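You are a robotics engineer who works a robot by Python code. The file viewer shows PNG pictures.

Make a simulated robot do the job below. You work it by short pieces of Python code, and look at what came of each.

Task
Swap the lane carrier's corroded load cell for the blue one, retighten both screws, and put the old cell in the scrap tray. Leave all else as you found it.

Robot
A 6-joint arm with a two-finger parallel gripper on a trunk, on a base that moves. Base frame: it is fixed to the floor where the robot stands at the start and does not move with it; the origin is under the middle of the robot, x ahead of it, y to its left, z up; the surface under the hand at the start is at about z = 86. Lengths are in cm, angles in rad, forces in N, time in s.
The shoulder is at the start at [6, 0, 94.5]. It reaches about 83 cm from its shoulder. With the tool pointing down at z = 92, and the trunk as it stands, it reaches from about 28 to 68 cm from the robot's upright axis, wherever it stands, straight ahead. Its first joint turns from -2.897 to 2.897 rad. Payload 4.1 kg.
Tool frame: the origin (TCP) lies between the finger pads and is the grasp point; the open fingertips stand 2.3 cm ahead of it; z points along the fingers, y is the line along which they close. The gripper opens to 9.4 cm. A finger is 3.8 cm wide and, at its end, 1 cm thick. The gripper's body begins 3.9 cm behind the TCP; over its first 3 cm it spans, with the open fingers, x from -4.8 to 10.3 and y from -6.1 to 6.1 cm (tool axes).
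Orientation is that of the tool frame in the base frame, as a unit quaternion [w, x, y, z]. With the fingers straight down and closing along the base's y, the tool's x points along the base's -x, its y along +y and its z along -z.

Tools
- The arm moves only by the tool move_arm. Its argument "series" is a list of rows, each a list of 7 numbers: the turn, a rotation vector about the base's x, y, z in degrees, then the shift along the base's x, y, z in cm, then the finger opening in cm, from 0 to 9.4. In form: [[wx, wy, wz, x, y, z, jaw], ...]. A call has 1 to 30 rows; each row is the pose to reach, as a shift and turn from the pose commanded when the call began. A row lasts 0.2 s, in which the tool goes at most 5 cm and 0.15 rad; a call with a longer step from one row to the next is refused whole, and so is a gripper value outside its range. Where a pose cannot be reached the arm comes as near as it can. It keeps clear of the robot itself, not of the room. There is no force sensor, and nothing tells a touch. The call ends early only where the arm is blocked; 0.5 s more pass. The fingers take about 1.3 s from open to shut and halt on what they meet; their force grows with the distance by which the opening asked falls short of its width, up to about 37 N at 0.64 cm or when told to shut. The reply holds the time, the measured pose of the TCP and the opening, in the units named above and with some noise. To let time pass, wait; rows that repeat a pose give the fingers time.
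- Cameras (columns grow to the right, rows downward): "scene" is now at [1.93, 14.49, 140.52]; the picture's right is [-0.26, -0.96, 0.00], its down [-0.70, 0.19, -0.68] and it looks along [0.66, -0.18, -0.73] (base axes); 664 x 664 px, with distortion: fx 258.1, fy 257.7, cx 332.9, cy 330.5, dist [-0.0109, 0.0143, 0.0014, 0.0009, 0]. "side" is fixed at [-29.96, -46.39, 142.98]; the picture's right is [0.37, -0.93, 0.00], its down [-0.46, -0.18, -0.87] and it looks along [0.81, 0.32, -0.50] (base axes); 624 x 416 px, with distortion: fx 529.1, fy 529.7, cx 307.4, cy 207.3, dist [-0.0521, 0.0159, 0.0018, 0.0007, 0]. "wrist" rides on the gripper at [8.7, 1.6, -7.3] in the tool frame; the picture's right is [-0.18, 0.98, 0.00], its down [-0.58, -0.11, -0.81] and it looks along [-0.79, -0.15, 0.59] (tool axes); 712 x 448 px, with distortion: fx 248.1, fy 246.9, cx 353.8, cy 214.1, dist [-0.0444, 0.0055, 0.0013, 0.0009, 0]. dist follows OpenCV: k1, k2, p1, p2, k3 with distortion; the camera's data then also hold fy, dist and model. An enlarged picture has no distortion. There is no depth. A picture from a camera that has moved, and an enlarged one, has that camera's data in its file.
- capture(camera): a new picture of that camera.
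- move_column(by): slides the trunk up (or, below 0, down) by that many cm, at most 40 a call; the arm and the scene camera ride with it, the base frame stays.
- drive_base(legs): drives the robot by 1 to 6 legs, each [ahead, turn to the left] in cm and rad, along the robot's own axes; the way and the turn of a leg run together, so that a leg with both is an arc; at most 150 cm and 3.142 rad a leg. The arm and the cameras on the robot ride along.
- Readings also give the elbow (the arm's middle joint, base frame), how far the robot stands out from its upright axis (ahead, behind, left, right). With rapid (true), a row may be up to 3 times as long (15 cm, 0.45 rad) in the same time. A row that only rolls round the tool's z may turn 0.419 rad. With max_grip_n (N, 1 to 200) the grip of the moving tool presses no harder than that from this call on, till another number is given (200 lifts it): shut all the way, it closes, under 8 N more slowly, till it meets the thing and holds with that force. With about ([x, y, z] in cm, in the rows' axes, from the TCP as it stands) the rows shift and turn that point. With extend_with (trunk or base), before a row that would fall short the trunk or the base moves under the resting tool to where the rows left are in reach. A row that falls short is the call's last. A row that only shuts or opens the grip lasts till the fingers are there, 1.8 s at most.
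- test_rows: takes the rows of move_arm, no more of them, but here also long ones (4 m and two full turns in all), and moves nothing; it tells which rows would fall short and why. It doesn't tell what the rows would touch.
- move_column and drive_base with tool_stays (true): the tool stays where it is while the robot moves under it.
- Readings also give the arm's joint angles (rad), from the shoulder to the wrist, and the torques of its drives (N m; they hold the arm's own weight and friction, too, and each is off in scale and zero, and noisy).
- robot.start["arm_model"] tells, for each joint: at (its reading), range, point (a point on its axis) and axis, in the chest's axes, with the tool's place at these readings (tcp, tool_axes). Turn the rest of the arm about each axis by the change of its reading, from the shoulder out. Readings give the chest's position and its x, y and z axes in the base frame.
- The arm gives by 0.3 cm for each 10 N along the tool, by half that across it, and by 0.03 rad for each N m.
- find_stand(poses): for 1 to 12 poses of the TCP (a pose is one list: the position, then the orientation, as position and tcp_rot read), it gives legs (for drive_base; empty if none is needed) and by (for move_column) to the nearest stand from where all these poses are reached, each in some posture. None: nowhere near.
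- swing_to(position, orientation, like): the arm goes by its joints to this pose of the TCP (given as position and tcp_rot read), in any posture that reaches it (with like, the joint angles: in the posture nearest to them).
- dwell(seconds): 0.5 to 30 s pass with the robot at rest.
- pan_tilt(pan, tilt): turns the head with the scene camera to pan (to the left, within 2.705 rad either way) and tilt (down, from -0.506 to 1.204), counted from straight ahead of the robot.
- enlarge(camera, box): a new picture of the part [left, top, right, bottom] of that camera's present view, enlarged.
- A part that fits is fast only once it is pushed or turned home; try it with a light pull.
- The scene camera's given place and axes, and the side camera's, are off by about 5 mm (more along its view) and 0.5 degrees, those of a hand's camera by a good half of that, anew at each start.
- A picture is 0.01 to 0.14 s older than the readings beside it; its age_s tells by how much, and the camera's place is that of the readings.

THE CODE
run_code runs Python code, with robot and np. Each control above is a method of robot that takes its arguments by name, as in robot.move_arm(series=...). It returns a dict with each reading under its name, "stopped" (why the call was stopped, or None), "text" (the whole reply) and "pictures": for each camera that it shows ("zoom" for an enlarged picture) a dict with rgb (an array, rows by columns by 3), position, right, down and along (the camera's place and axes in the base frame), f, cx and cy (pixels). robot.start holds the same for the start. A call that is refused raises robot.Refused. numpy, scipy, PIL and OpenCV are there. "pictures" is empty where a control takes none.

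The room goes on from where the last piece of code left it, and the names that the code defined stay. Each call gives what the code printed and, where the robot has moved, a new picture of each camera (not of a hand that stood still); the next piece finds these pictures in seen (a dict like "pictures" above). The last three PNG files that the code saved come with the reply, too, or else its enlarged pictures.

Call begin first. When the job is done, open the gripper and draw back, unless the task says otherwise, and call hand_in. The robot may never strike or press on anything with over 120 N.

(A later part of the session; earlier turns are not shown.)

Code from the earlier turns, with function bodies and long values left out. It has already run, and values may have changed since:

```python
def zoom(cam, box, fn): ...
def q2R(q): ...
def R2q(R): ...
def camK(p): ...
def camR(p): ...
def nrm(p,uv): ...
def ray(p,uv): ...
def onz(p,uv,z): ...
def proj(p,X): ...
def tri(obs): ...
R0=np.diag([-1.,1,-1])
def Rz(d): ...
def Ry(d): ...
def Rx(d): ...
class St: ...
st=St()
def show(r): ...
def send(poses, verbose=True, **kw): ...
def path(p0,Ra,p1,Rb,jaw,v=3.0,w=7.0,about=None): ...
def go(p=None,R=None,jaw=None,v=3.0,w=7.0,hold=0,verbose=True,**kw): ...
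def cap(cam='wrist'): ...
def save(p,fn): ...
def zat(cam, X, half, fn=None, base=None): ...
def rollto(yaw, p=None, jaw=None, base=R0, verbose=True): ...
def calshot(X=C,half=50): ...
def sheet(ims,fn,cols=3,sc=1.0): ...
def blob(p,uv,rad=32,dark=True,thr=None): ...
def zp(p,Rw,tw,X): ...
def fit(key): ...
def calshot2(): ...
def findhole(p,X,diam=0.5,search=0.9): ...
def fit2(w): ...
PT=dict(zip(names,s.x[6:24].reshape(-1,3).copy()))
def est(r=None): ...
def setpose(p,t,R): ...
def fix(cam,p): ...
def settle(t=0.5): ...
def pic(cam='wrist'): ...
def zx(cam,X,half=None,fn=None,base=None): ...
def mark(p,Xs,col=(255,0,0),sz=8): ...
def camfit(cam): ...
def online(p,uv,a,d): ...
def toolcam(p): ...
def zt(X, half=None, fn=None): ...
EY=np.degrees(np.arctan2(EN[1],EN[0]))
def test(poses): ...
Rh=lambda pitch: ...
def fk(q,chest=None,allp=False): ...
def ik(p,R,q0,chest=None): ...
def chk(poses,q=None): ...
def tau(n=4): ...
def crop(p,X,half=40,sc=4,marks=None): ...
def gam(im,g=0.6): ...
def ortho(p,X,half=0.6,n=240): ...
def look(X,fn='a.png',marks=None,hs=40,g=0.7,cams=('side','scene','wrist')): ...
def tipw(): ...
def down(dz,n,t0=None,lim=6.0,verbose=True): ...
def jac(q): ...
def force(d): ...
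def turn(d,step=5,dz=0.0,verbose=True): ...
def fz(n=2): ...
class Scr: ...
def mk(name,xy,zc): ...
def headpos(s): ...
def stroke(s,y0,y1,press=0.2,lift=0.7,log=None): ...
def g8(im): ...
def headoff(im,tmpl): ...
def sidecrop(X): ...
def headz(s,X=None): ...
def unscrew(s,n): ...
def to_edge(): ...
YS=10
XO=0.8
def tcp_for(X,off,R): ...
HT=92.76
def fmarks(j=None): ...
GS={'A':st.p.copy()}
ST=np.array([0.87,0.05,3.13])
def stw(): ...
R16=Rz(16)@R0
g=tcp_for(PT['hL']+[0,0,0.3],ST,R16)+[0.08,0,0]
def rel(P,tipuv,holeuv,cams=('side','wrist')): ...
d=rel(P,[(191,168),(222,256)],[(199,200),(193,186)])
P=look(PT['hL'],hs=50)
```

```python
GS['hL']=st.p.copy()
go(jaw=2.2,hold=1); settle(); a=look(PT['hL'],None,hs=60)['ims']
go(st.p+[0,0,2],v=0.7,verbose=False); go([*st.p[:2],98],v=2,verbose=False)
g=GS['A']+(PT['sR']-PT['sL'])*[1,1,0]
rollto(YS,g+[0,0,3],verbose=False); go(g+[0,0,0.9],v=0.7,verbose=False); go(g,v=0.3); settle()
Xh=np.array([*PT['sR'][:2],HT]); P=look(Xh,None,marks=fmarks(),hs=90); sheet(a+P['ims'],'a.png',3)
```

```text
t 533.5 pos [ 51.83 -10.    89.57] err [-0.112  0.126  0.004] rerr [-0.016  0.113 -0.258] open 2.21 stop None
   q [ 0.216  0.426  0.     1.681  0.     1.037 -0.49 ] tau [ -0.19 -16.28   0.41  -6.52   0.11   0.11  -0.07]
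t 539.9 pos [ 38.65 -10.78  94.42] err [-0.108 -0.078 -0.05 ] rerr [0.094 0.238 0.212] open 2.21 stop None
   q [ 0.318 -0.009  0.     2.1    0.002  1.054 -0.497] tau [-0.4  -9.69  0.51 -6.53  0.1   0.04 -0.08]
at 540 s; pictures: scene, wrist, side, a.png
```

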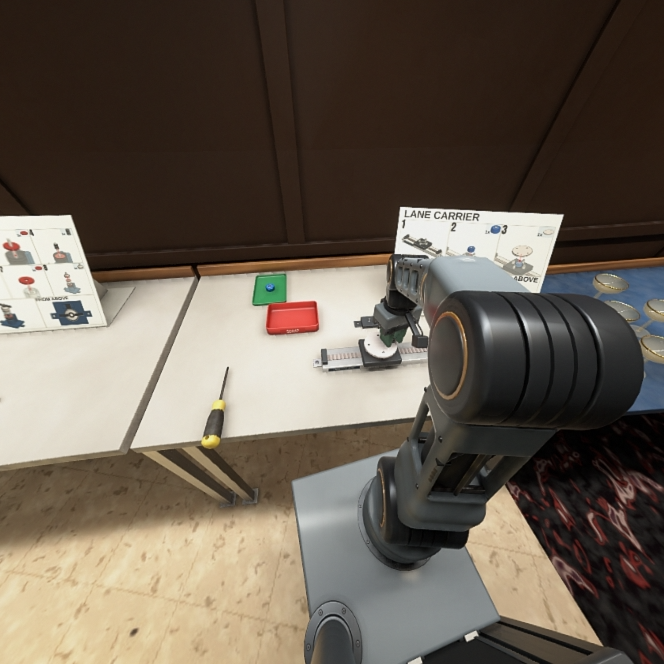

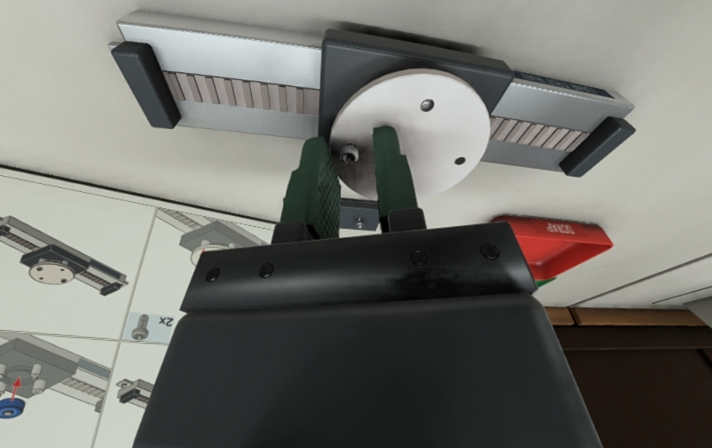

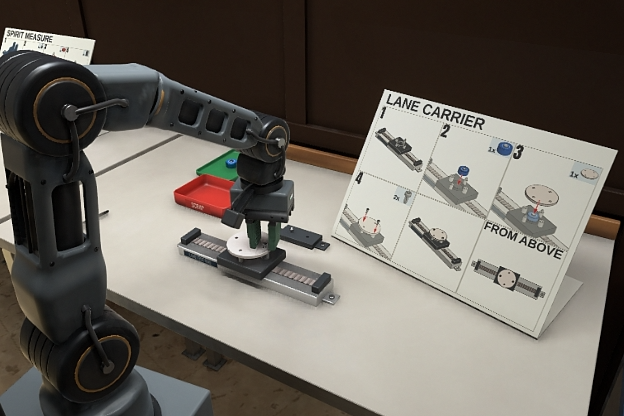

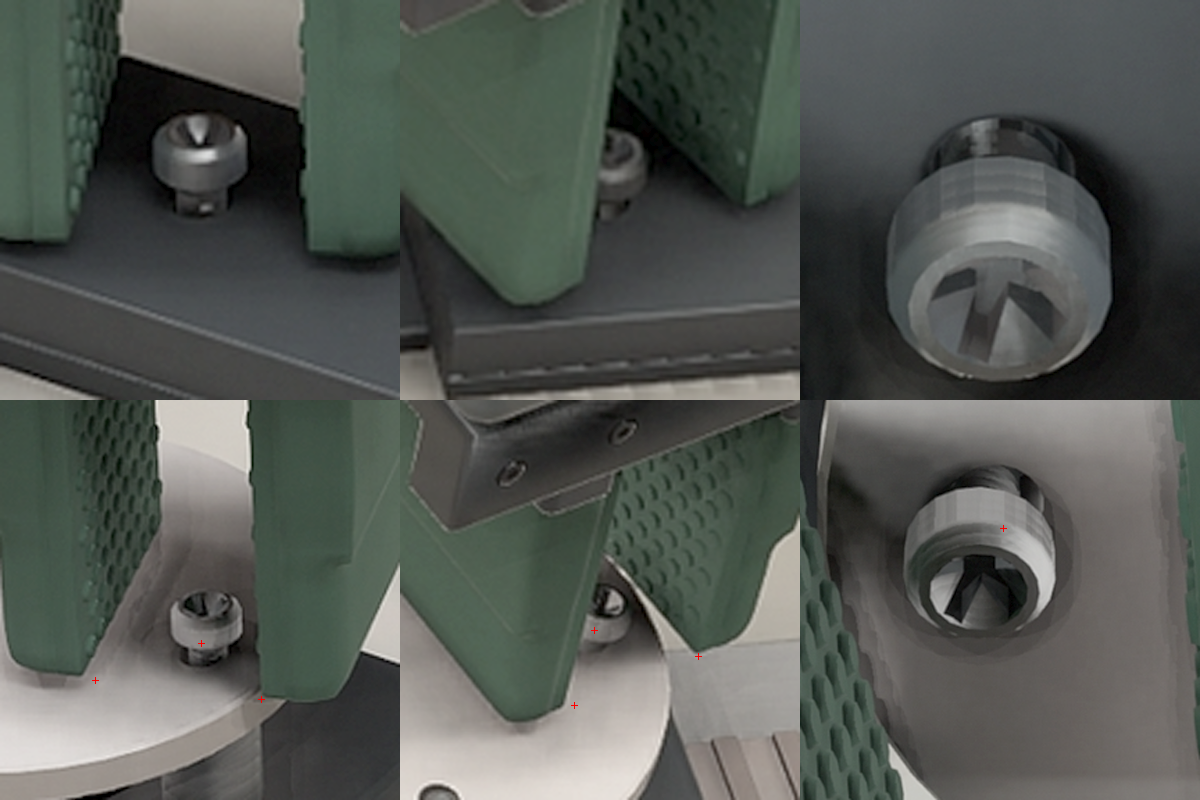

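```python
go(jaw=0,max_grip_n=10); settle(); T0=tau(3); GS['B']=st.p.copy()
go(st.p+[0,0,0.3],v=0.1,verbose=False); print('F',fz(3)); a=look(Xh,None,hs=90)['ims']
go(st.p+[0,0,1.2],v=0.2,verbose=False); go(st.p+[0,0,1.0],v=0.5); settle()
t,R=est(); Xs=t+R@[XO,0,3.0]; P=look(Xs,None,hs=60); sheet(a+P['ims'],'a.png',3)
```

```text
t 541.9 pos [ 38.57 -10.76  94.39] err [-0.188 -0.058 -0.08 ] rerr [0.    0.    0.098] open 0.86 stop None
   q [ 0.318 -0.009  0.     2.1    0.     1.052 -0.497] tau [-1.42 -9.33  0.4  -6.    0.35  0.33 -0.03]
F -1.1932836435093395
t 548.8 pos [ 38.63 -10.57  97.15] err [-0.128  0.132  0.18 ] rerr [0.114 0.01  0.212] open 0.86 stop None
   q [ 0.316 -0.04   0.     2.051  0.002  1.133 -0.494] tau [-0.37 -8.99  0.24 -7.11  0.05  0.18 -0.08]
at 549 s; pictures: scene, wrist, side, a.png
```

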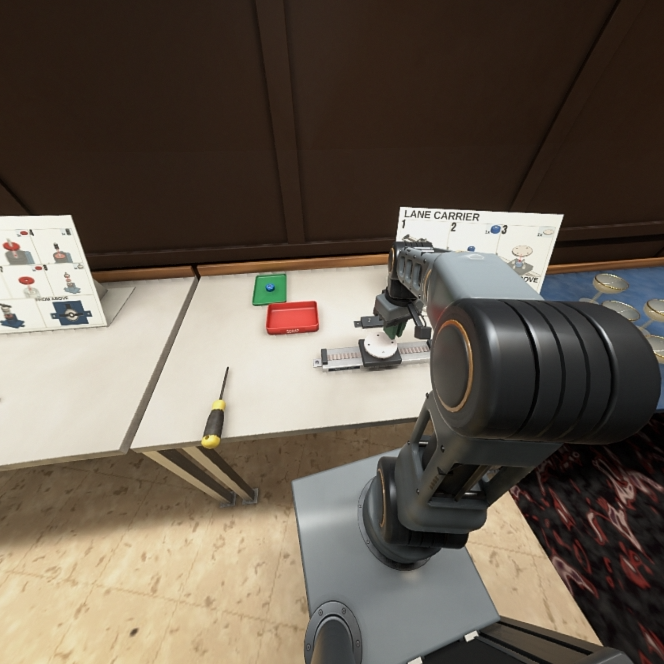

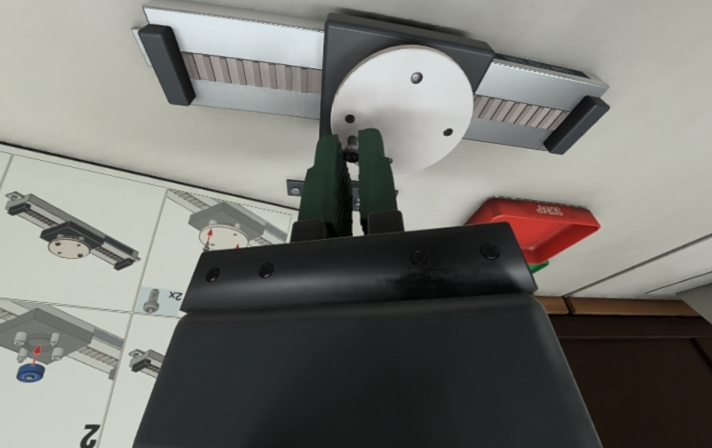

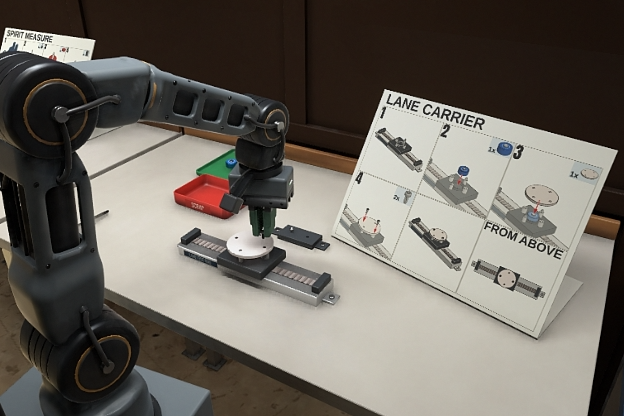

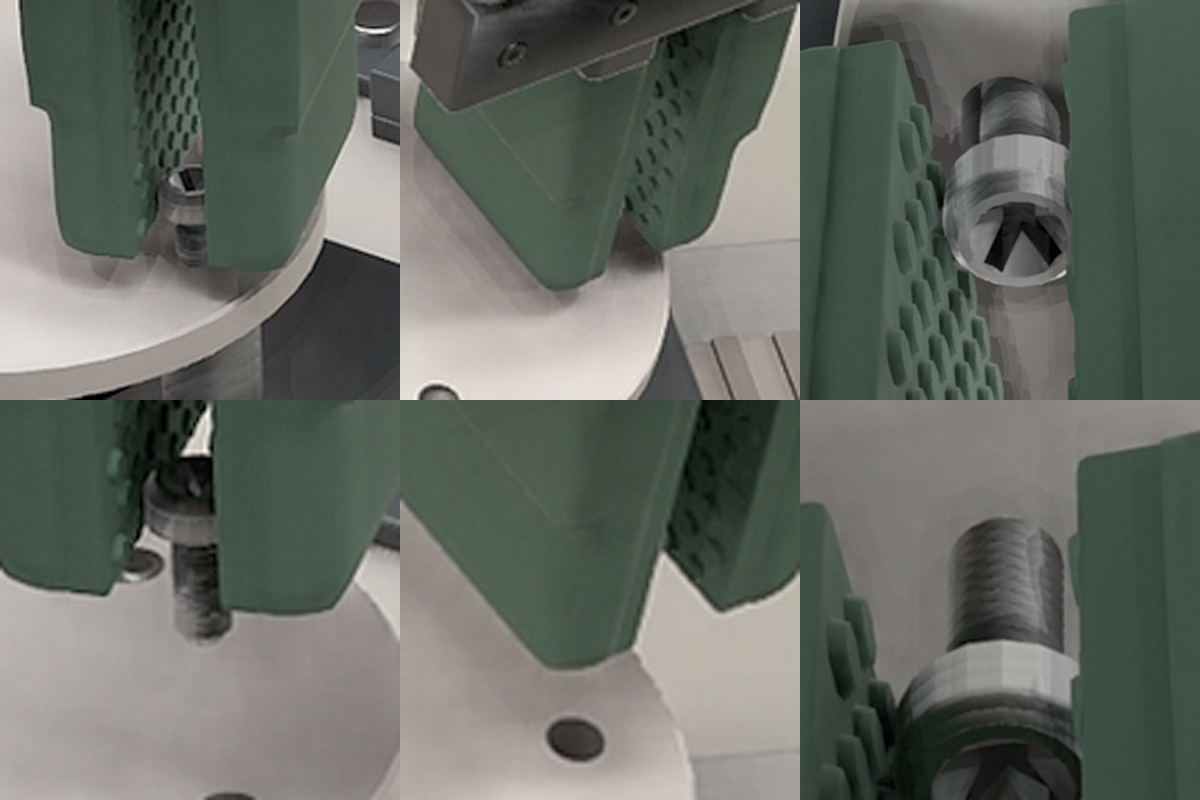

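```python
X,e=tri([(P['side'],(203,229)),(P['wrist'],(206,154))]); t,R=est(); print(X,e,R.T@(X-t))
ST=np.array([0.92,0.04,3.15])
R12=Rz(12)@R0
g=tcp_for(PT['hR']+[0,0,0.35],ST,R12)+[-0.03,-0.1,0]
go(st.p+[0,0,1.5],verbose=False); rollto(12,[g[0],g[1],98],verbose=False); go(g+[0,0,1.5],v=1.0,verbose=False); go(g,v=0.3); settle(); print(stw())
P=look(PT['hR'],marks=[PT['hR'],stw()],hs=50,g=0.55)
```

```text
[ 37.881 -10.725  93.776] [np.float64(0.014322920853666425), np.float64(0.014322920853641804)] [0.791 0.012 3.306]
t 554.2 pos [ 51.33 -13.56  90.54] err [-0.118  0.132 -0.094] rerr [ 0.126 -0.102 -0.18 ] open 0.86 stop None
   q [ 0.293  0.424  0.     1.653  0.002  1.065 -0.499] tau [ -0.69 -16.49   0.36  -6.56   0.06   0.07  -0.06]
[ 50.449 -13.728  87.419]
at 555 s; pictures: scene, wrist, side, a.png
```

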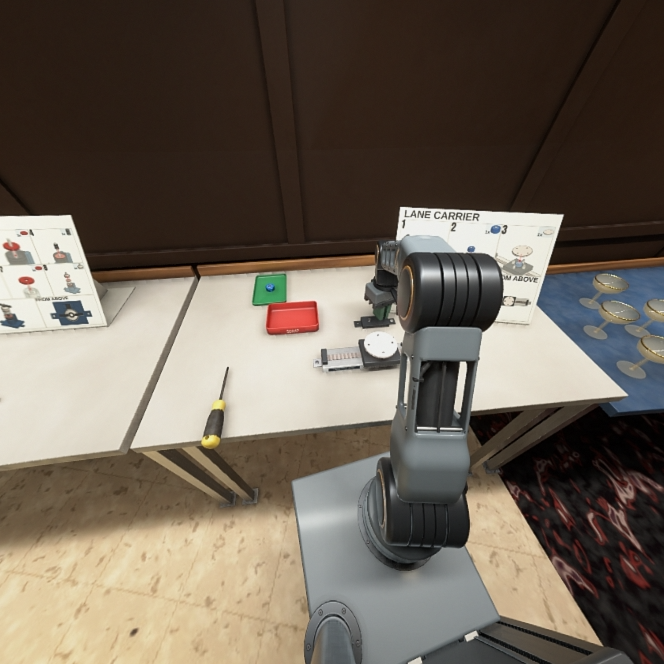

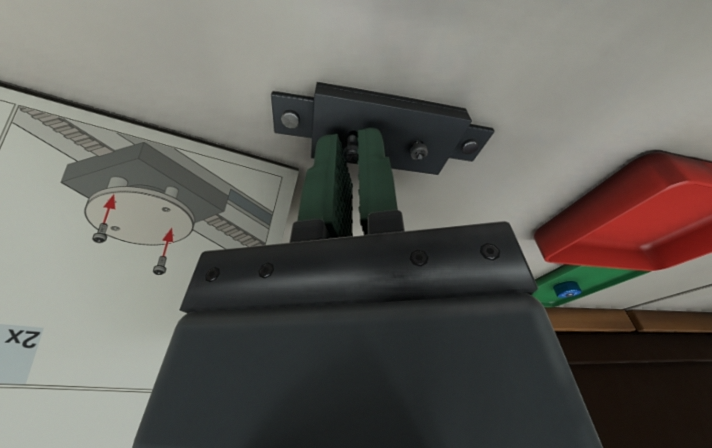

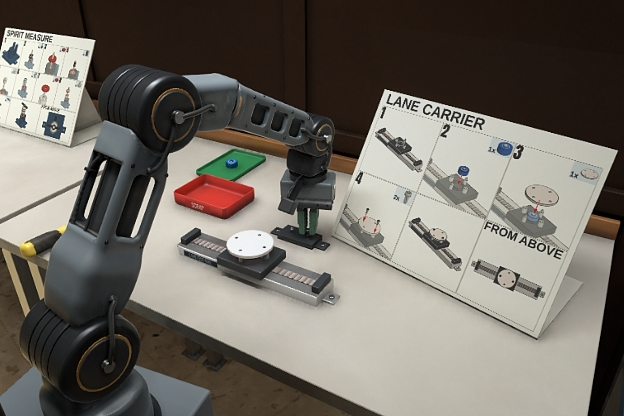

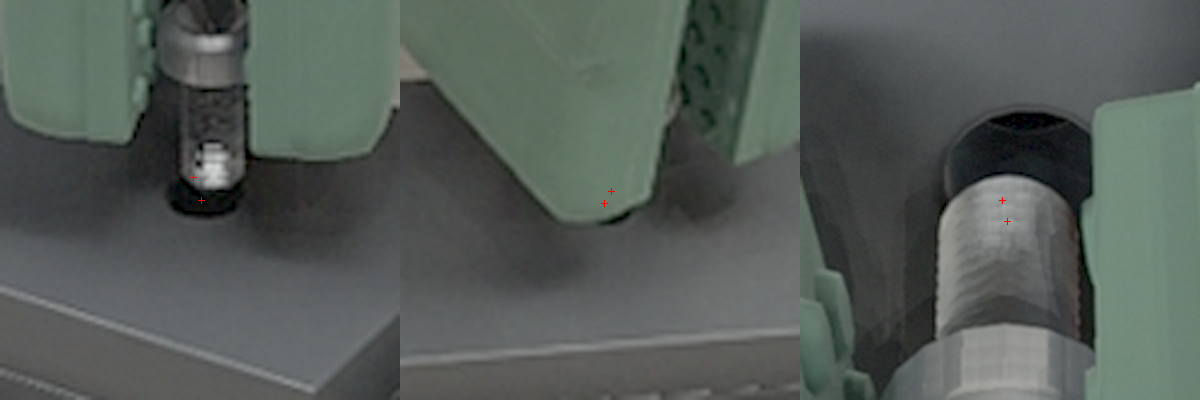

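```python
d=rel(P,[(214,177),(209,216)],[(204,197),(228,177)])
go(st.p+[d[0],d[1],-0.1],hold=1); settle()
P=look(PT['hR'],hs=50,g=0.55)
```

```text
tip [ 50.587 -13.776  87.302] [0.082 0.082] hole [ 50.547 -13.706  87.121] [0.078 0.078] d [-0.039  0.07  -0.181]
t 555.2 pos [ 51.29 -13.71  90.53] err [-0.119 -0.088 -0.004] rerr [ 0.126 -0.102 -0.18 ] open 0.86 stop None
   q [ 0.293  0.422  0.     1.658  0.002  1.059 -0.499] tau [ -0.35 -15.69   0.4   -6.49   0.05   0.04  -0.08]
at 556 s; pictures: scene, wrist, side, a.png
```

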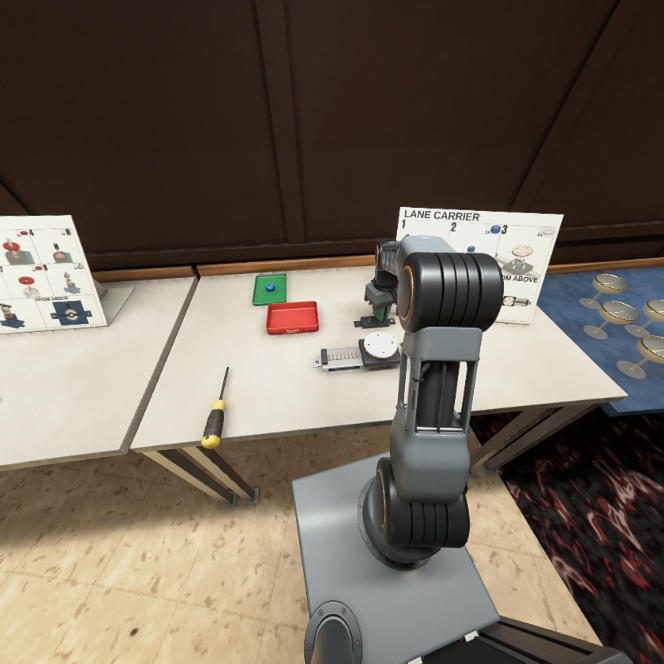

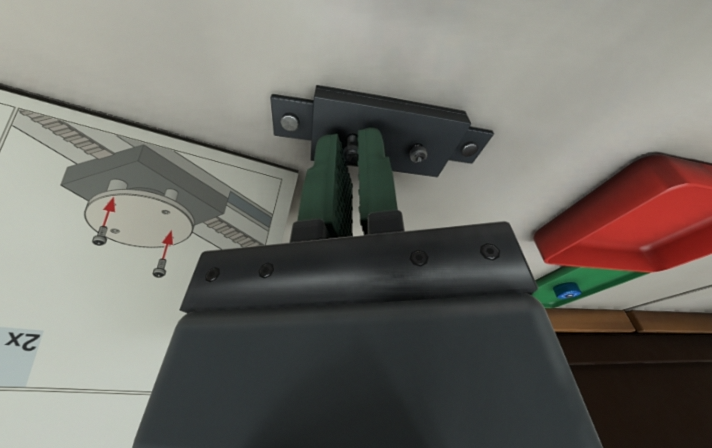

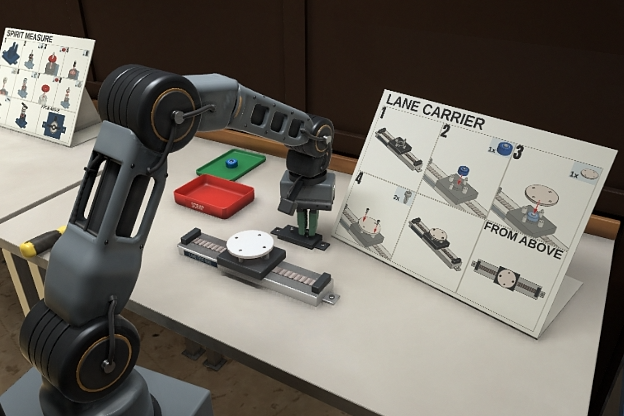

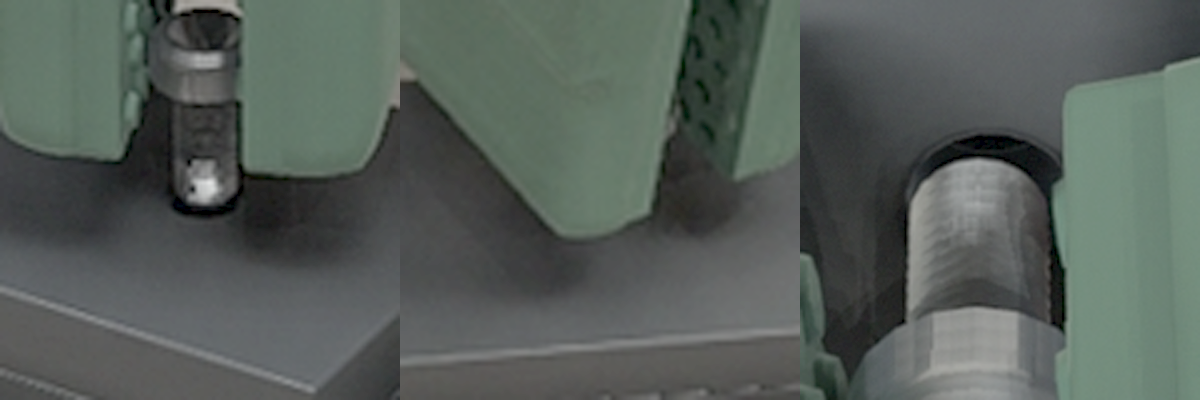

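```python
z0=st.p[2]; T0=down(0.14,6,lim=2.5)
a=look(PT['hR'],None,hs=50,g=0.55)['ims']; GS['hR']=st.p.copy()
if z0-st.p[2]>0.65:
    go(jaw=1.9,hold=1); settle(); go(st.p+[0,0,2],v=0.7,verbose=False); go([*st.p[:2],98],v=2,verbose=False); settle()
    a+=look((PT['hR']+PT['hL'])/2,None,hs=110,g=0.6)['ims']
sheet(a,'a.png',3)
```

```text
90.39 [51.17, -13.61, 90.42] dtau [-0.005  0.023 -0.118 -0.152 -0.007  0.002  0.037] Fz -0.3
90.25 [51.32, -13.63, 90.25] dtau [-0.035  0.018  0.042 -0.047 -0.002  0.007  0.012] Fz -0.1
90.11 [51.36, -13.67, 90.15] dtau [-0.065 -0.142  0.057  0.003  0.013 -0.008  0.012] Fz -0.1
89.97 [51.37, -13.45, 90.07] dtau [-0.115 -0.107  0.022  0.028 -0.002 -0.008 -0.003] Fz -0.0
89.83 [51.37, -13.52, 89.81] dtau [-0.115 -0.207  0.072 -0.052 -0.002 -0.013  0.022] Fz -0.3
89.69 [51.32, -13.53, 89.62] dtau [-0.13  -0.102  0.102  0.048  0.018  0.007  0.022] Fz 0.0
t 566.7 pos [ 51.32 -13.52  89.62] err [-0.089  0.102 -0.074] rerr [ 0.126 -0.102 -0.066] open 1.93 stop None
   q [ 0.291  0.433  0.     1.669  0.002  1.038 -0.503] tau [ -0.22 -16.29   0.48  -6.49   0.07   0.12  -0.08]
at 570 s; pictures: scene, wrist, side, a.png
```

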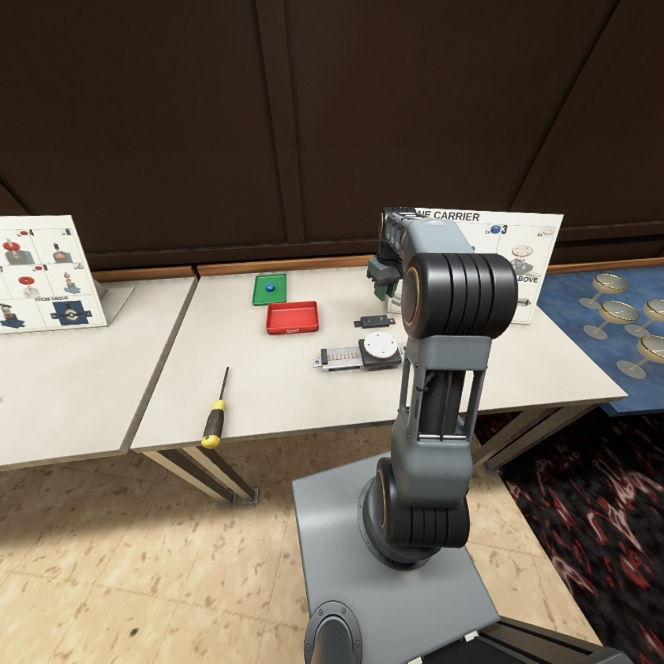

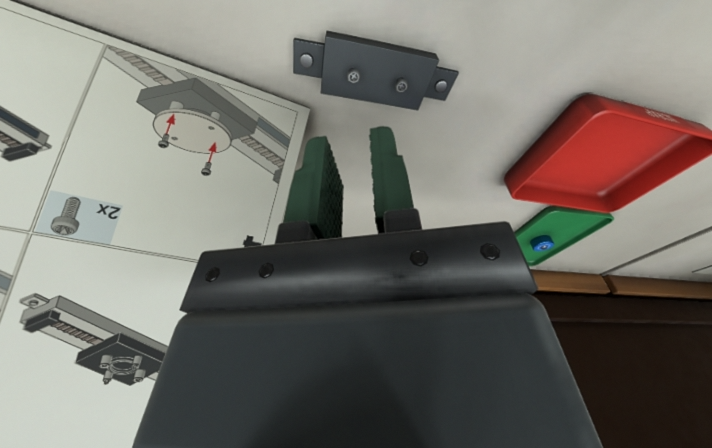

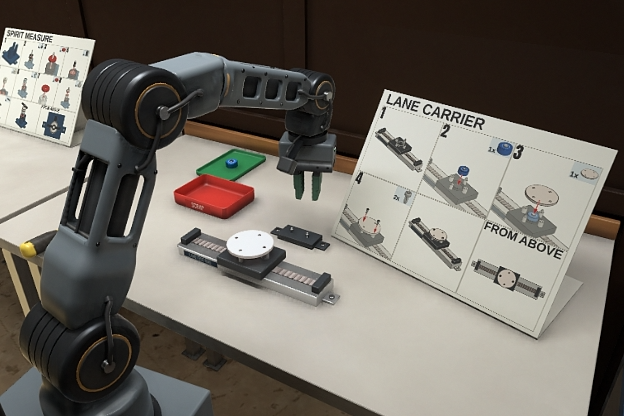

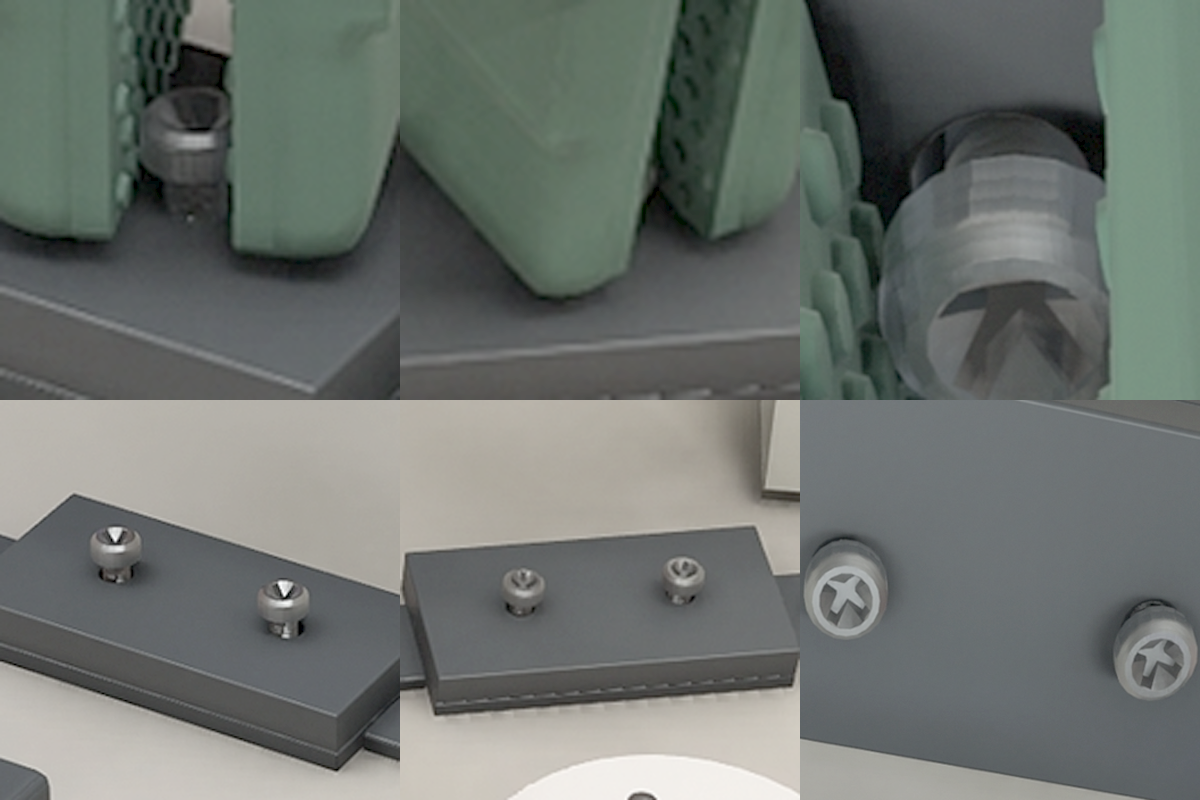

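```python
PC=(PT['pn']+PT['pf'])/2; print(PC)
go([45,-10,99],verbose=False); rollto(EY,[37,-7.8,99],jaw=9.4); settle()
def circ(c,r,n=48): a=np.linspace(0,2*np.pi,n,endpoint=False); return np.c_[c[0]+r*np.cos(a),c[1]+r*np.sin(a),np.full(n,c[2])]
zw=zx('wrist',PC,75); zs=zx('side',PC-[0,0,1]); zc=zx('scene',PC)
save(mark(zw,np.r_[circ(PC,4.0),[PT['pn'],PT['pf']]],sz=4),'a.png'); save(mark(zs,np.r_[circ(PC,4.0)],sz=4),'b.png')
REF0=dict(w=zw,s=zs,c=zc)
```

```text
[38.365 -7.965 91.933]
t 572.3 pos [36.88 -7.67 99.06] err [-0.12  0.13  0.06] rerr [ 0.009  0.114 -0.03 ] open 9.38 stop None
   q [ 0.241 -0.14   0.     2.093  0.     1.192 -0.087] tau [ 0.01 -6.68  0.38 -7.29  0.09  0.19 -0.12]
at 573 s; pictures: scene, wrist, side, a.png, b.png
```

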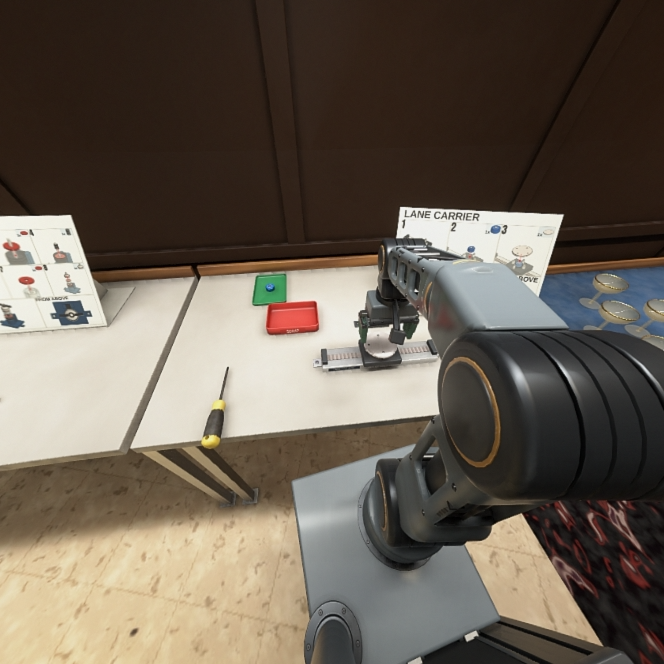

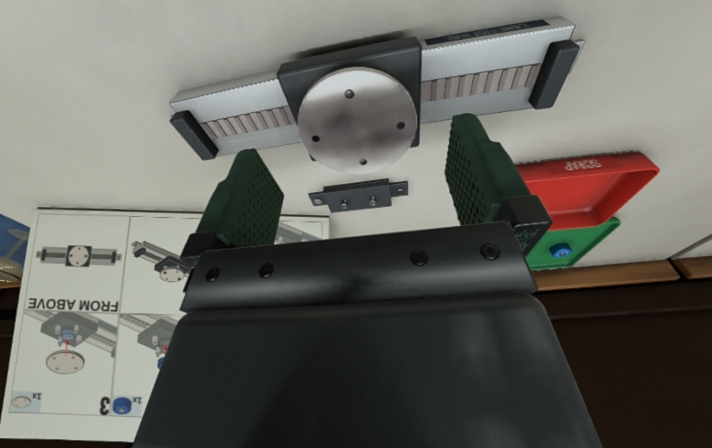

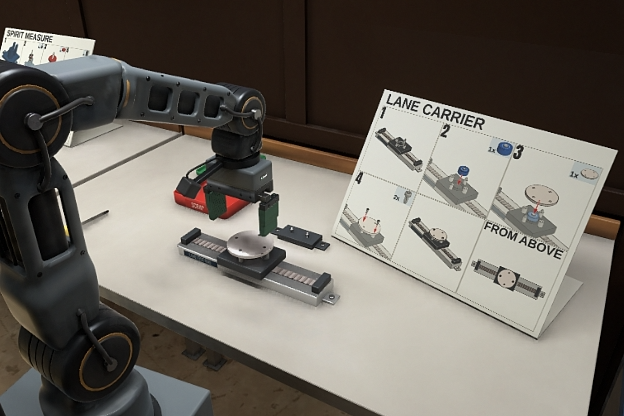

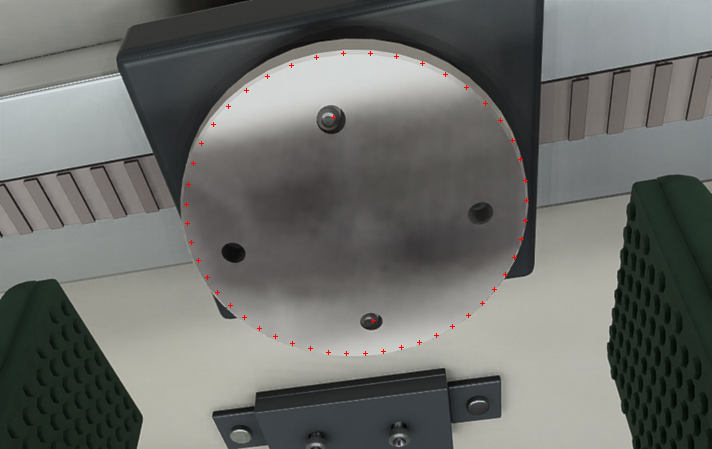

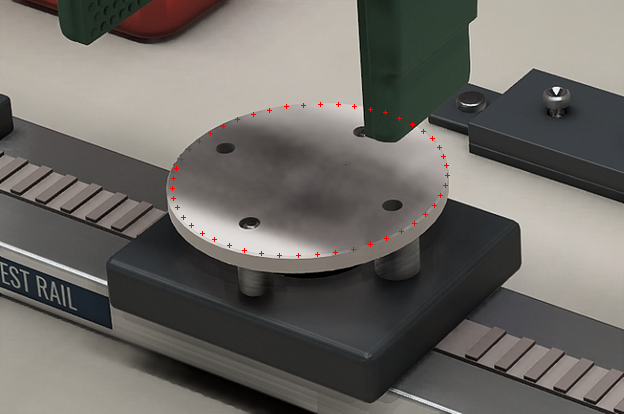

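```python
RE=Rz(EY)@R0
gP=np.array([PC[0]+0.1,PC[1]-0.02,93.6])
go(gP+[0,0,2],v=1.5,verbose=False); go(gP,v=0.4); settle()
t,R=est(); print(R.T@(PC-t))
zw=zx('wrist',PC,110); zs=zx('side',PC,50); save(mark(zw,[t+R@[0,0,t[2]-PC[2]],PT['pn'],PT['pf']]),'a.png'); save(zs,'b.png')
```

```text
t 575.3 pos [38.34 -7.88 93.61] err [-0.125  0.105  0.01 ] rerr [0.018 0.229 0.085] open 9.38 stop None
   q [ 0.239 -0.028  0.     2.149  0.     1.025 -0.087] tau [-0.42 -8.66  0.59 -6.79  0.05  0.14 -0.07]
[ 0.026 -0.072  1.689]
at 576 s; pictures: scene, wrist, side, a.png, b.png
```

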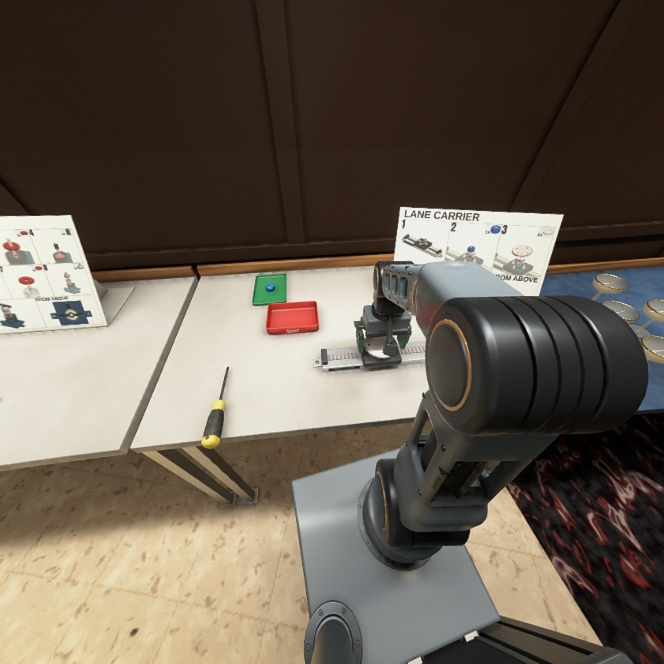

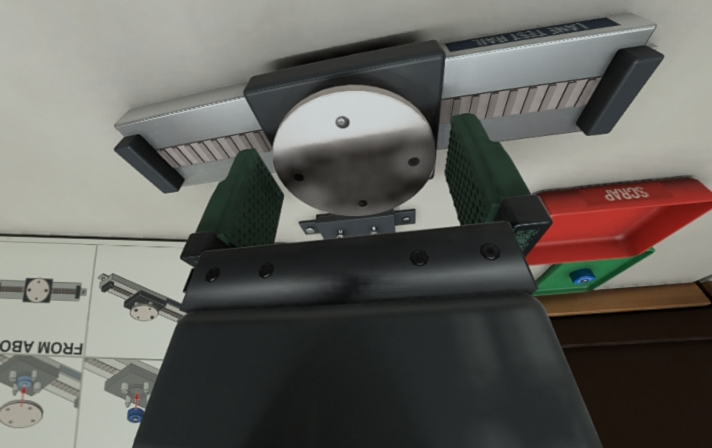

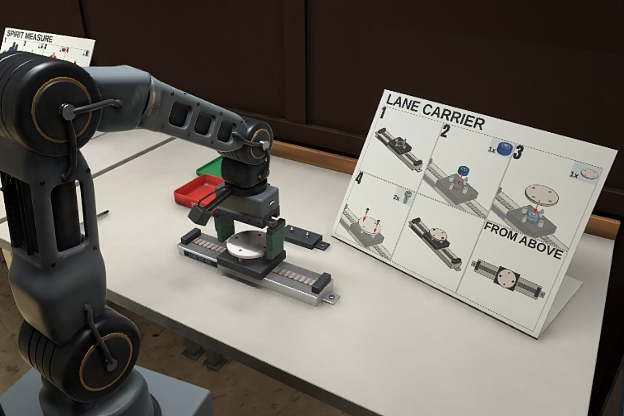

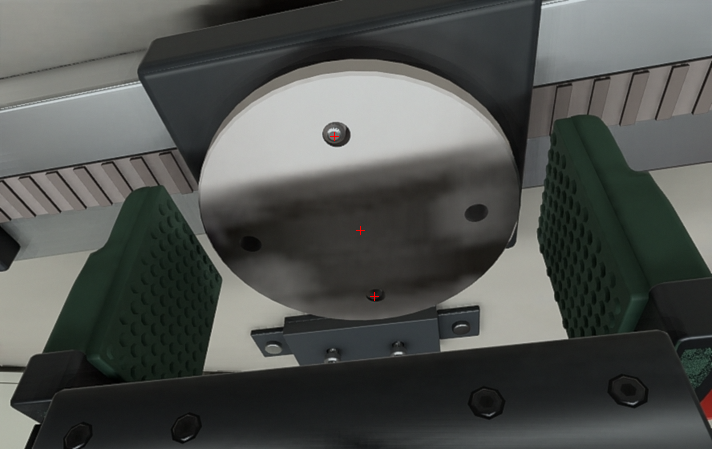

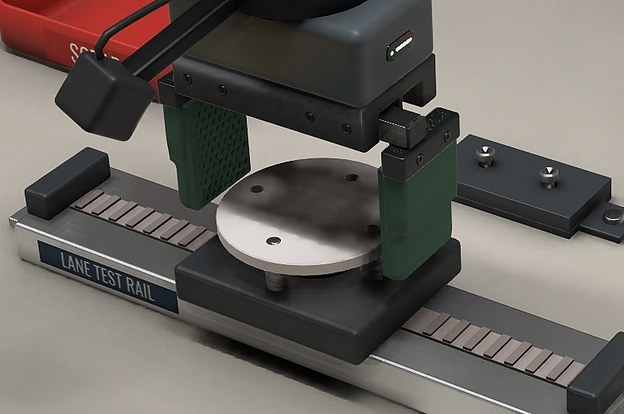

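```python
go(jaw=0,max_grip_n=15); settle(); T0=tau(3); GS['P']=st.p.copy(); show(st.last)
zw=zx('wrist',PC,110); REFP=dict(w=zw,tool=est(),full=pic(),zs=zx('side',PC)); a=zw['rgb']
go(st.p+[0,0,0.25],v=0.08,verbose=False); print('F',fz(3))
go(st.p+[0,0,0.5],v=0.1,verbose=False); print('F',fz(3))
go(st.p+[0,0,1.5],v=0.4); settle()
t,R=est(); b=zx('wrist',t+R@[0,0,1.69],110)['rgb']; sheet([a,b],'a.png',2); zx('side',PC,50,'b.png')
```

```text
t 577.1 pos [38.38 -7.9  93.62] err [-0.085  0.085  0.02 ] rerr [0.018 0.229 0.085] open 8.08 stop None
   q [ 0.239 -0.026  0.     2.147  0.     1.025 -0.087] tau [-0.26 -8.64  0.39 -6.43  0.06  0.14 -0.05]
t 579.2 pos [38.38 -7.9  93.62] err [-0.085  0.085  0.02 ] rerr [0.018 0.229 0.085] open 8.08 stop None
   q [ 0.239 -0.026  0.     2.147  0.     1.025 -0.087] tau [-0.23 -8.9   0.4  -6.3   0.09  0.14 -0.07]
F -0.7485467792646061
F -0.8780926683510095
t 585.5 pos [38.39 -7.99 95.88] err [-0.075 -0.005  0.03 ] rerr [0.018 0.229 0.085] open 8.08 stop None
   q [ 0.239 -0.058  0.     2.105  0.     1.096 -0.087] tau [-0.34 -8.25  0.35 -6.97  0.07  0.18 -0.09]
at 586 s; pictures: scene, wrist, side, a.png, b.png
```

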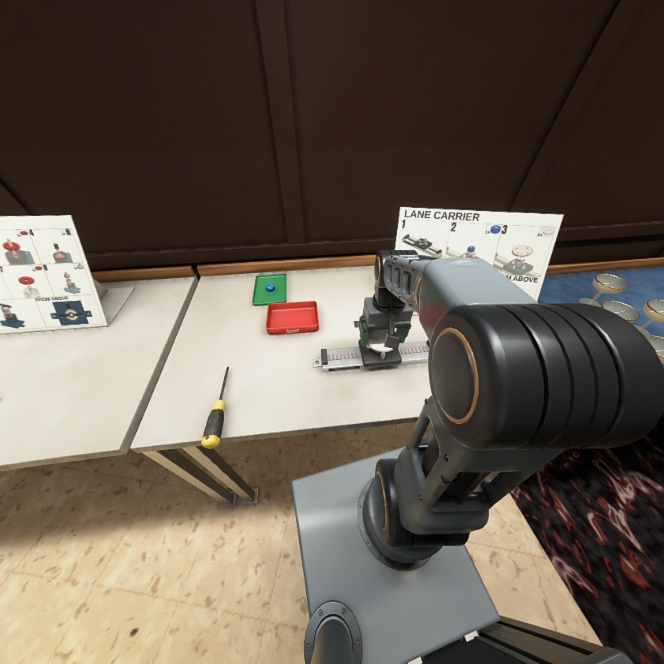

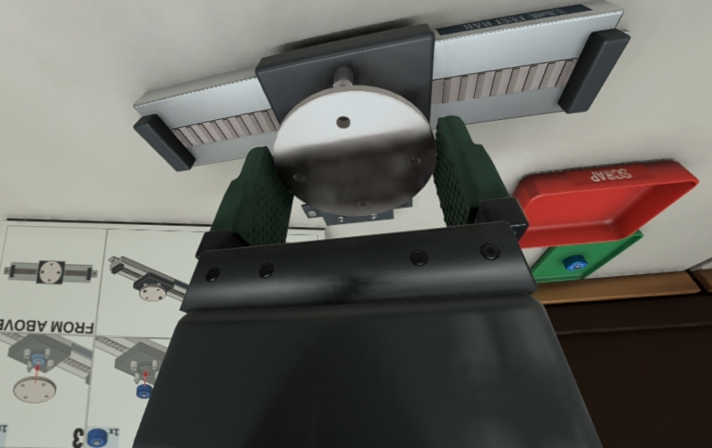

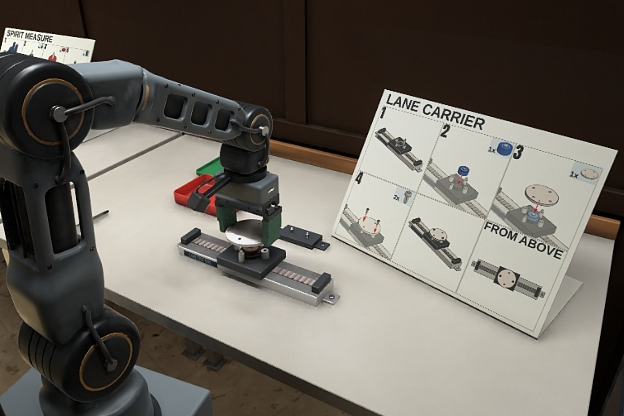

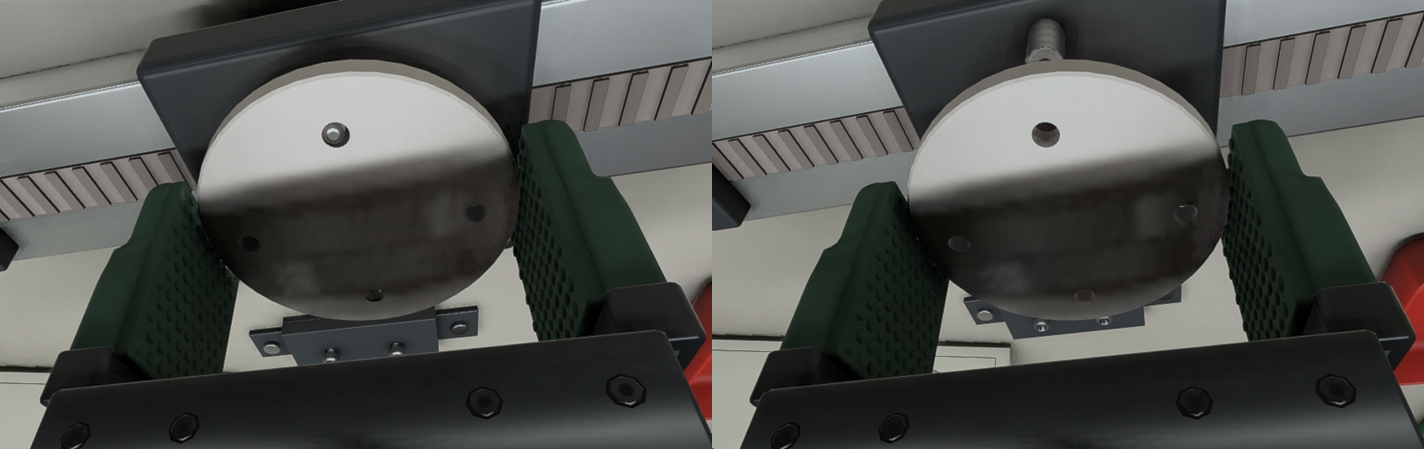

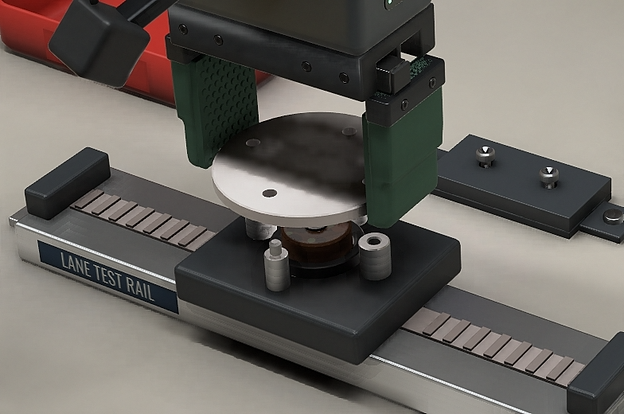

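```python
go(st.p+[0,0,2],v=1,verbose=False); go([40,17,97.5],v=2,verbose=False); go([40,17,89.5],v=1.5,verbose=False); go([40,17,88.55],v=0.3); settle()
T0=down(0.12,8,lim=2.0)
t,R=est(); a=zx('wrist',t+R@[0,0,1.69],110)['rgb']; save(a,'a.png'); zx('side',st.p-[0,0,1],50,'b.png')
```

```text
t 592.5 pos [39.87 16.99 88.51] err [-0.13 -0.01 -0.04] rerr [0.018 0.229 0.085] open 8.08 stop None
   q [-0.464  0.188  0.     2.058  0.003  0.899  0.614] tau [  0.02 -12.71   0.58  -5.93   0.12   0.05  -0.13]
88.43 [39.87, 16.96, 88.4] dtau [ 0.055 -0.112 -0.052 -0.023 -0.008 -0.002 -0.005] Fz -0.1
88.31 [40.0, 16.91, 88.32] dtau [ 0.07  -0.142 -0.027 -0.103  0.002 -0.027 -0.01 ] Fz -0.4
88.19 [40.05, 17.09, 88.26] dtau [ 0.025  0.978  0.093  0.877  0.022  0.088 -0.01 ] Fz 2.9
at 599 s; pictures: scene, wrist, side, a.png, b.png
```

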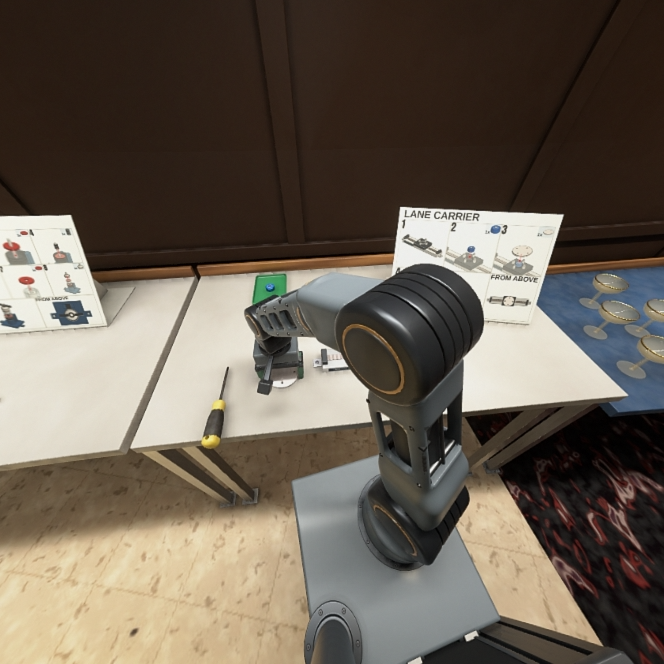

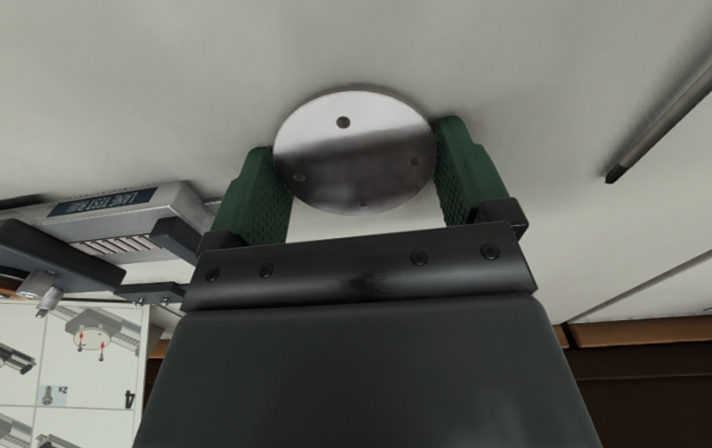

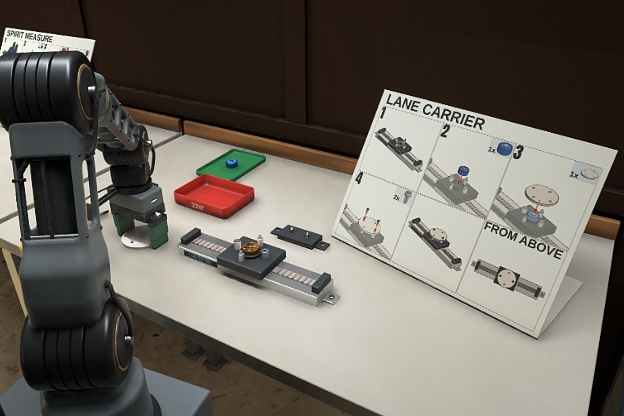

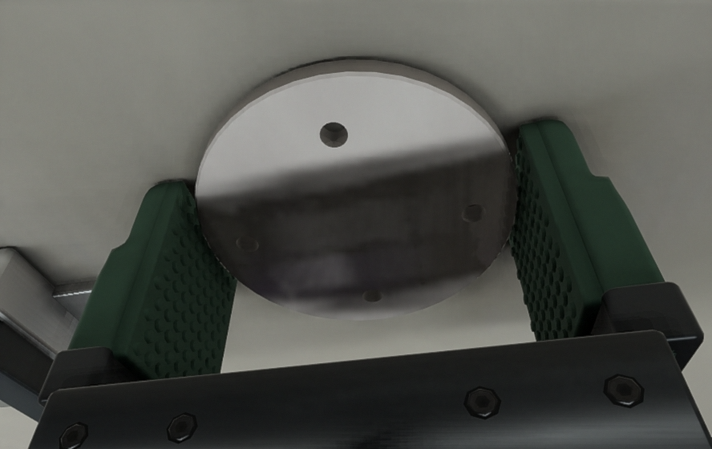

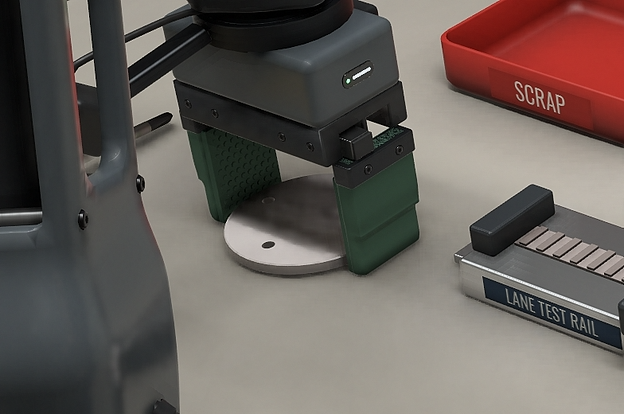

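```python
go(st.p+[0,0,0.07],verbose=False); GS['Pt']=st.p.copy(); go(jaw=9.4,hold=1); settle()
t,R=est(); a=zx('wrist',t+R@[0,0,1.69],110)['rgb']
go(st.p+[0,0,2],v=0.7,verbose=False); go(st.p+[0,0,9],v=2,verbose=False); go([40.5,-8.3,99],Rz(EY)@Ry(22)@R0); settle()
C1=dict(w=zx('wrist',PC-[0,0,1.5],56,'a.png'),s=zx('side',PC-[0,0,1.5],None,'b.png'))
go([42,-8.5,103],Rz(EY)@Ry(32)@R0,verbose=False); settle(); C2=dict(w=zx('wrist',PC-[0,0,1.5],45,'c.png'))
```

```text
t 600.2 pos [40.03 17.09 88.27] err [0.03 0.09 0.01] rerr [0.018 0.229 0.085] open 9.41 stop None
   q [-0.466  0.195  0.     2.058  0.002  0.892  0.618] tau [ -0.39 -12.05   0.46  -6.05   0.1    0.08  -0.08]
t 605.5 pos [40.37 -8.35 99.13] err [-0.13 -0.05  0.13] rerr [ 0.023 -0.035 -0.081] open 9.41 stop None
   q [ 0.227  0.188  0.     1.759 -0.024  1.58  -0.068] tau [ -0.24 -12.96   0.66  -6.21  -0.01   0.44  -0.06]
at 607 s; pictures: scene, wrist, side, a.png, b.png, c.png
```

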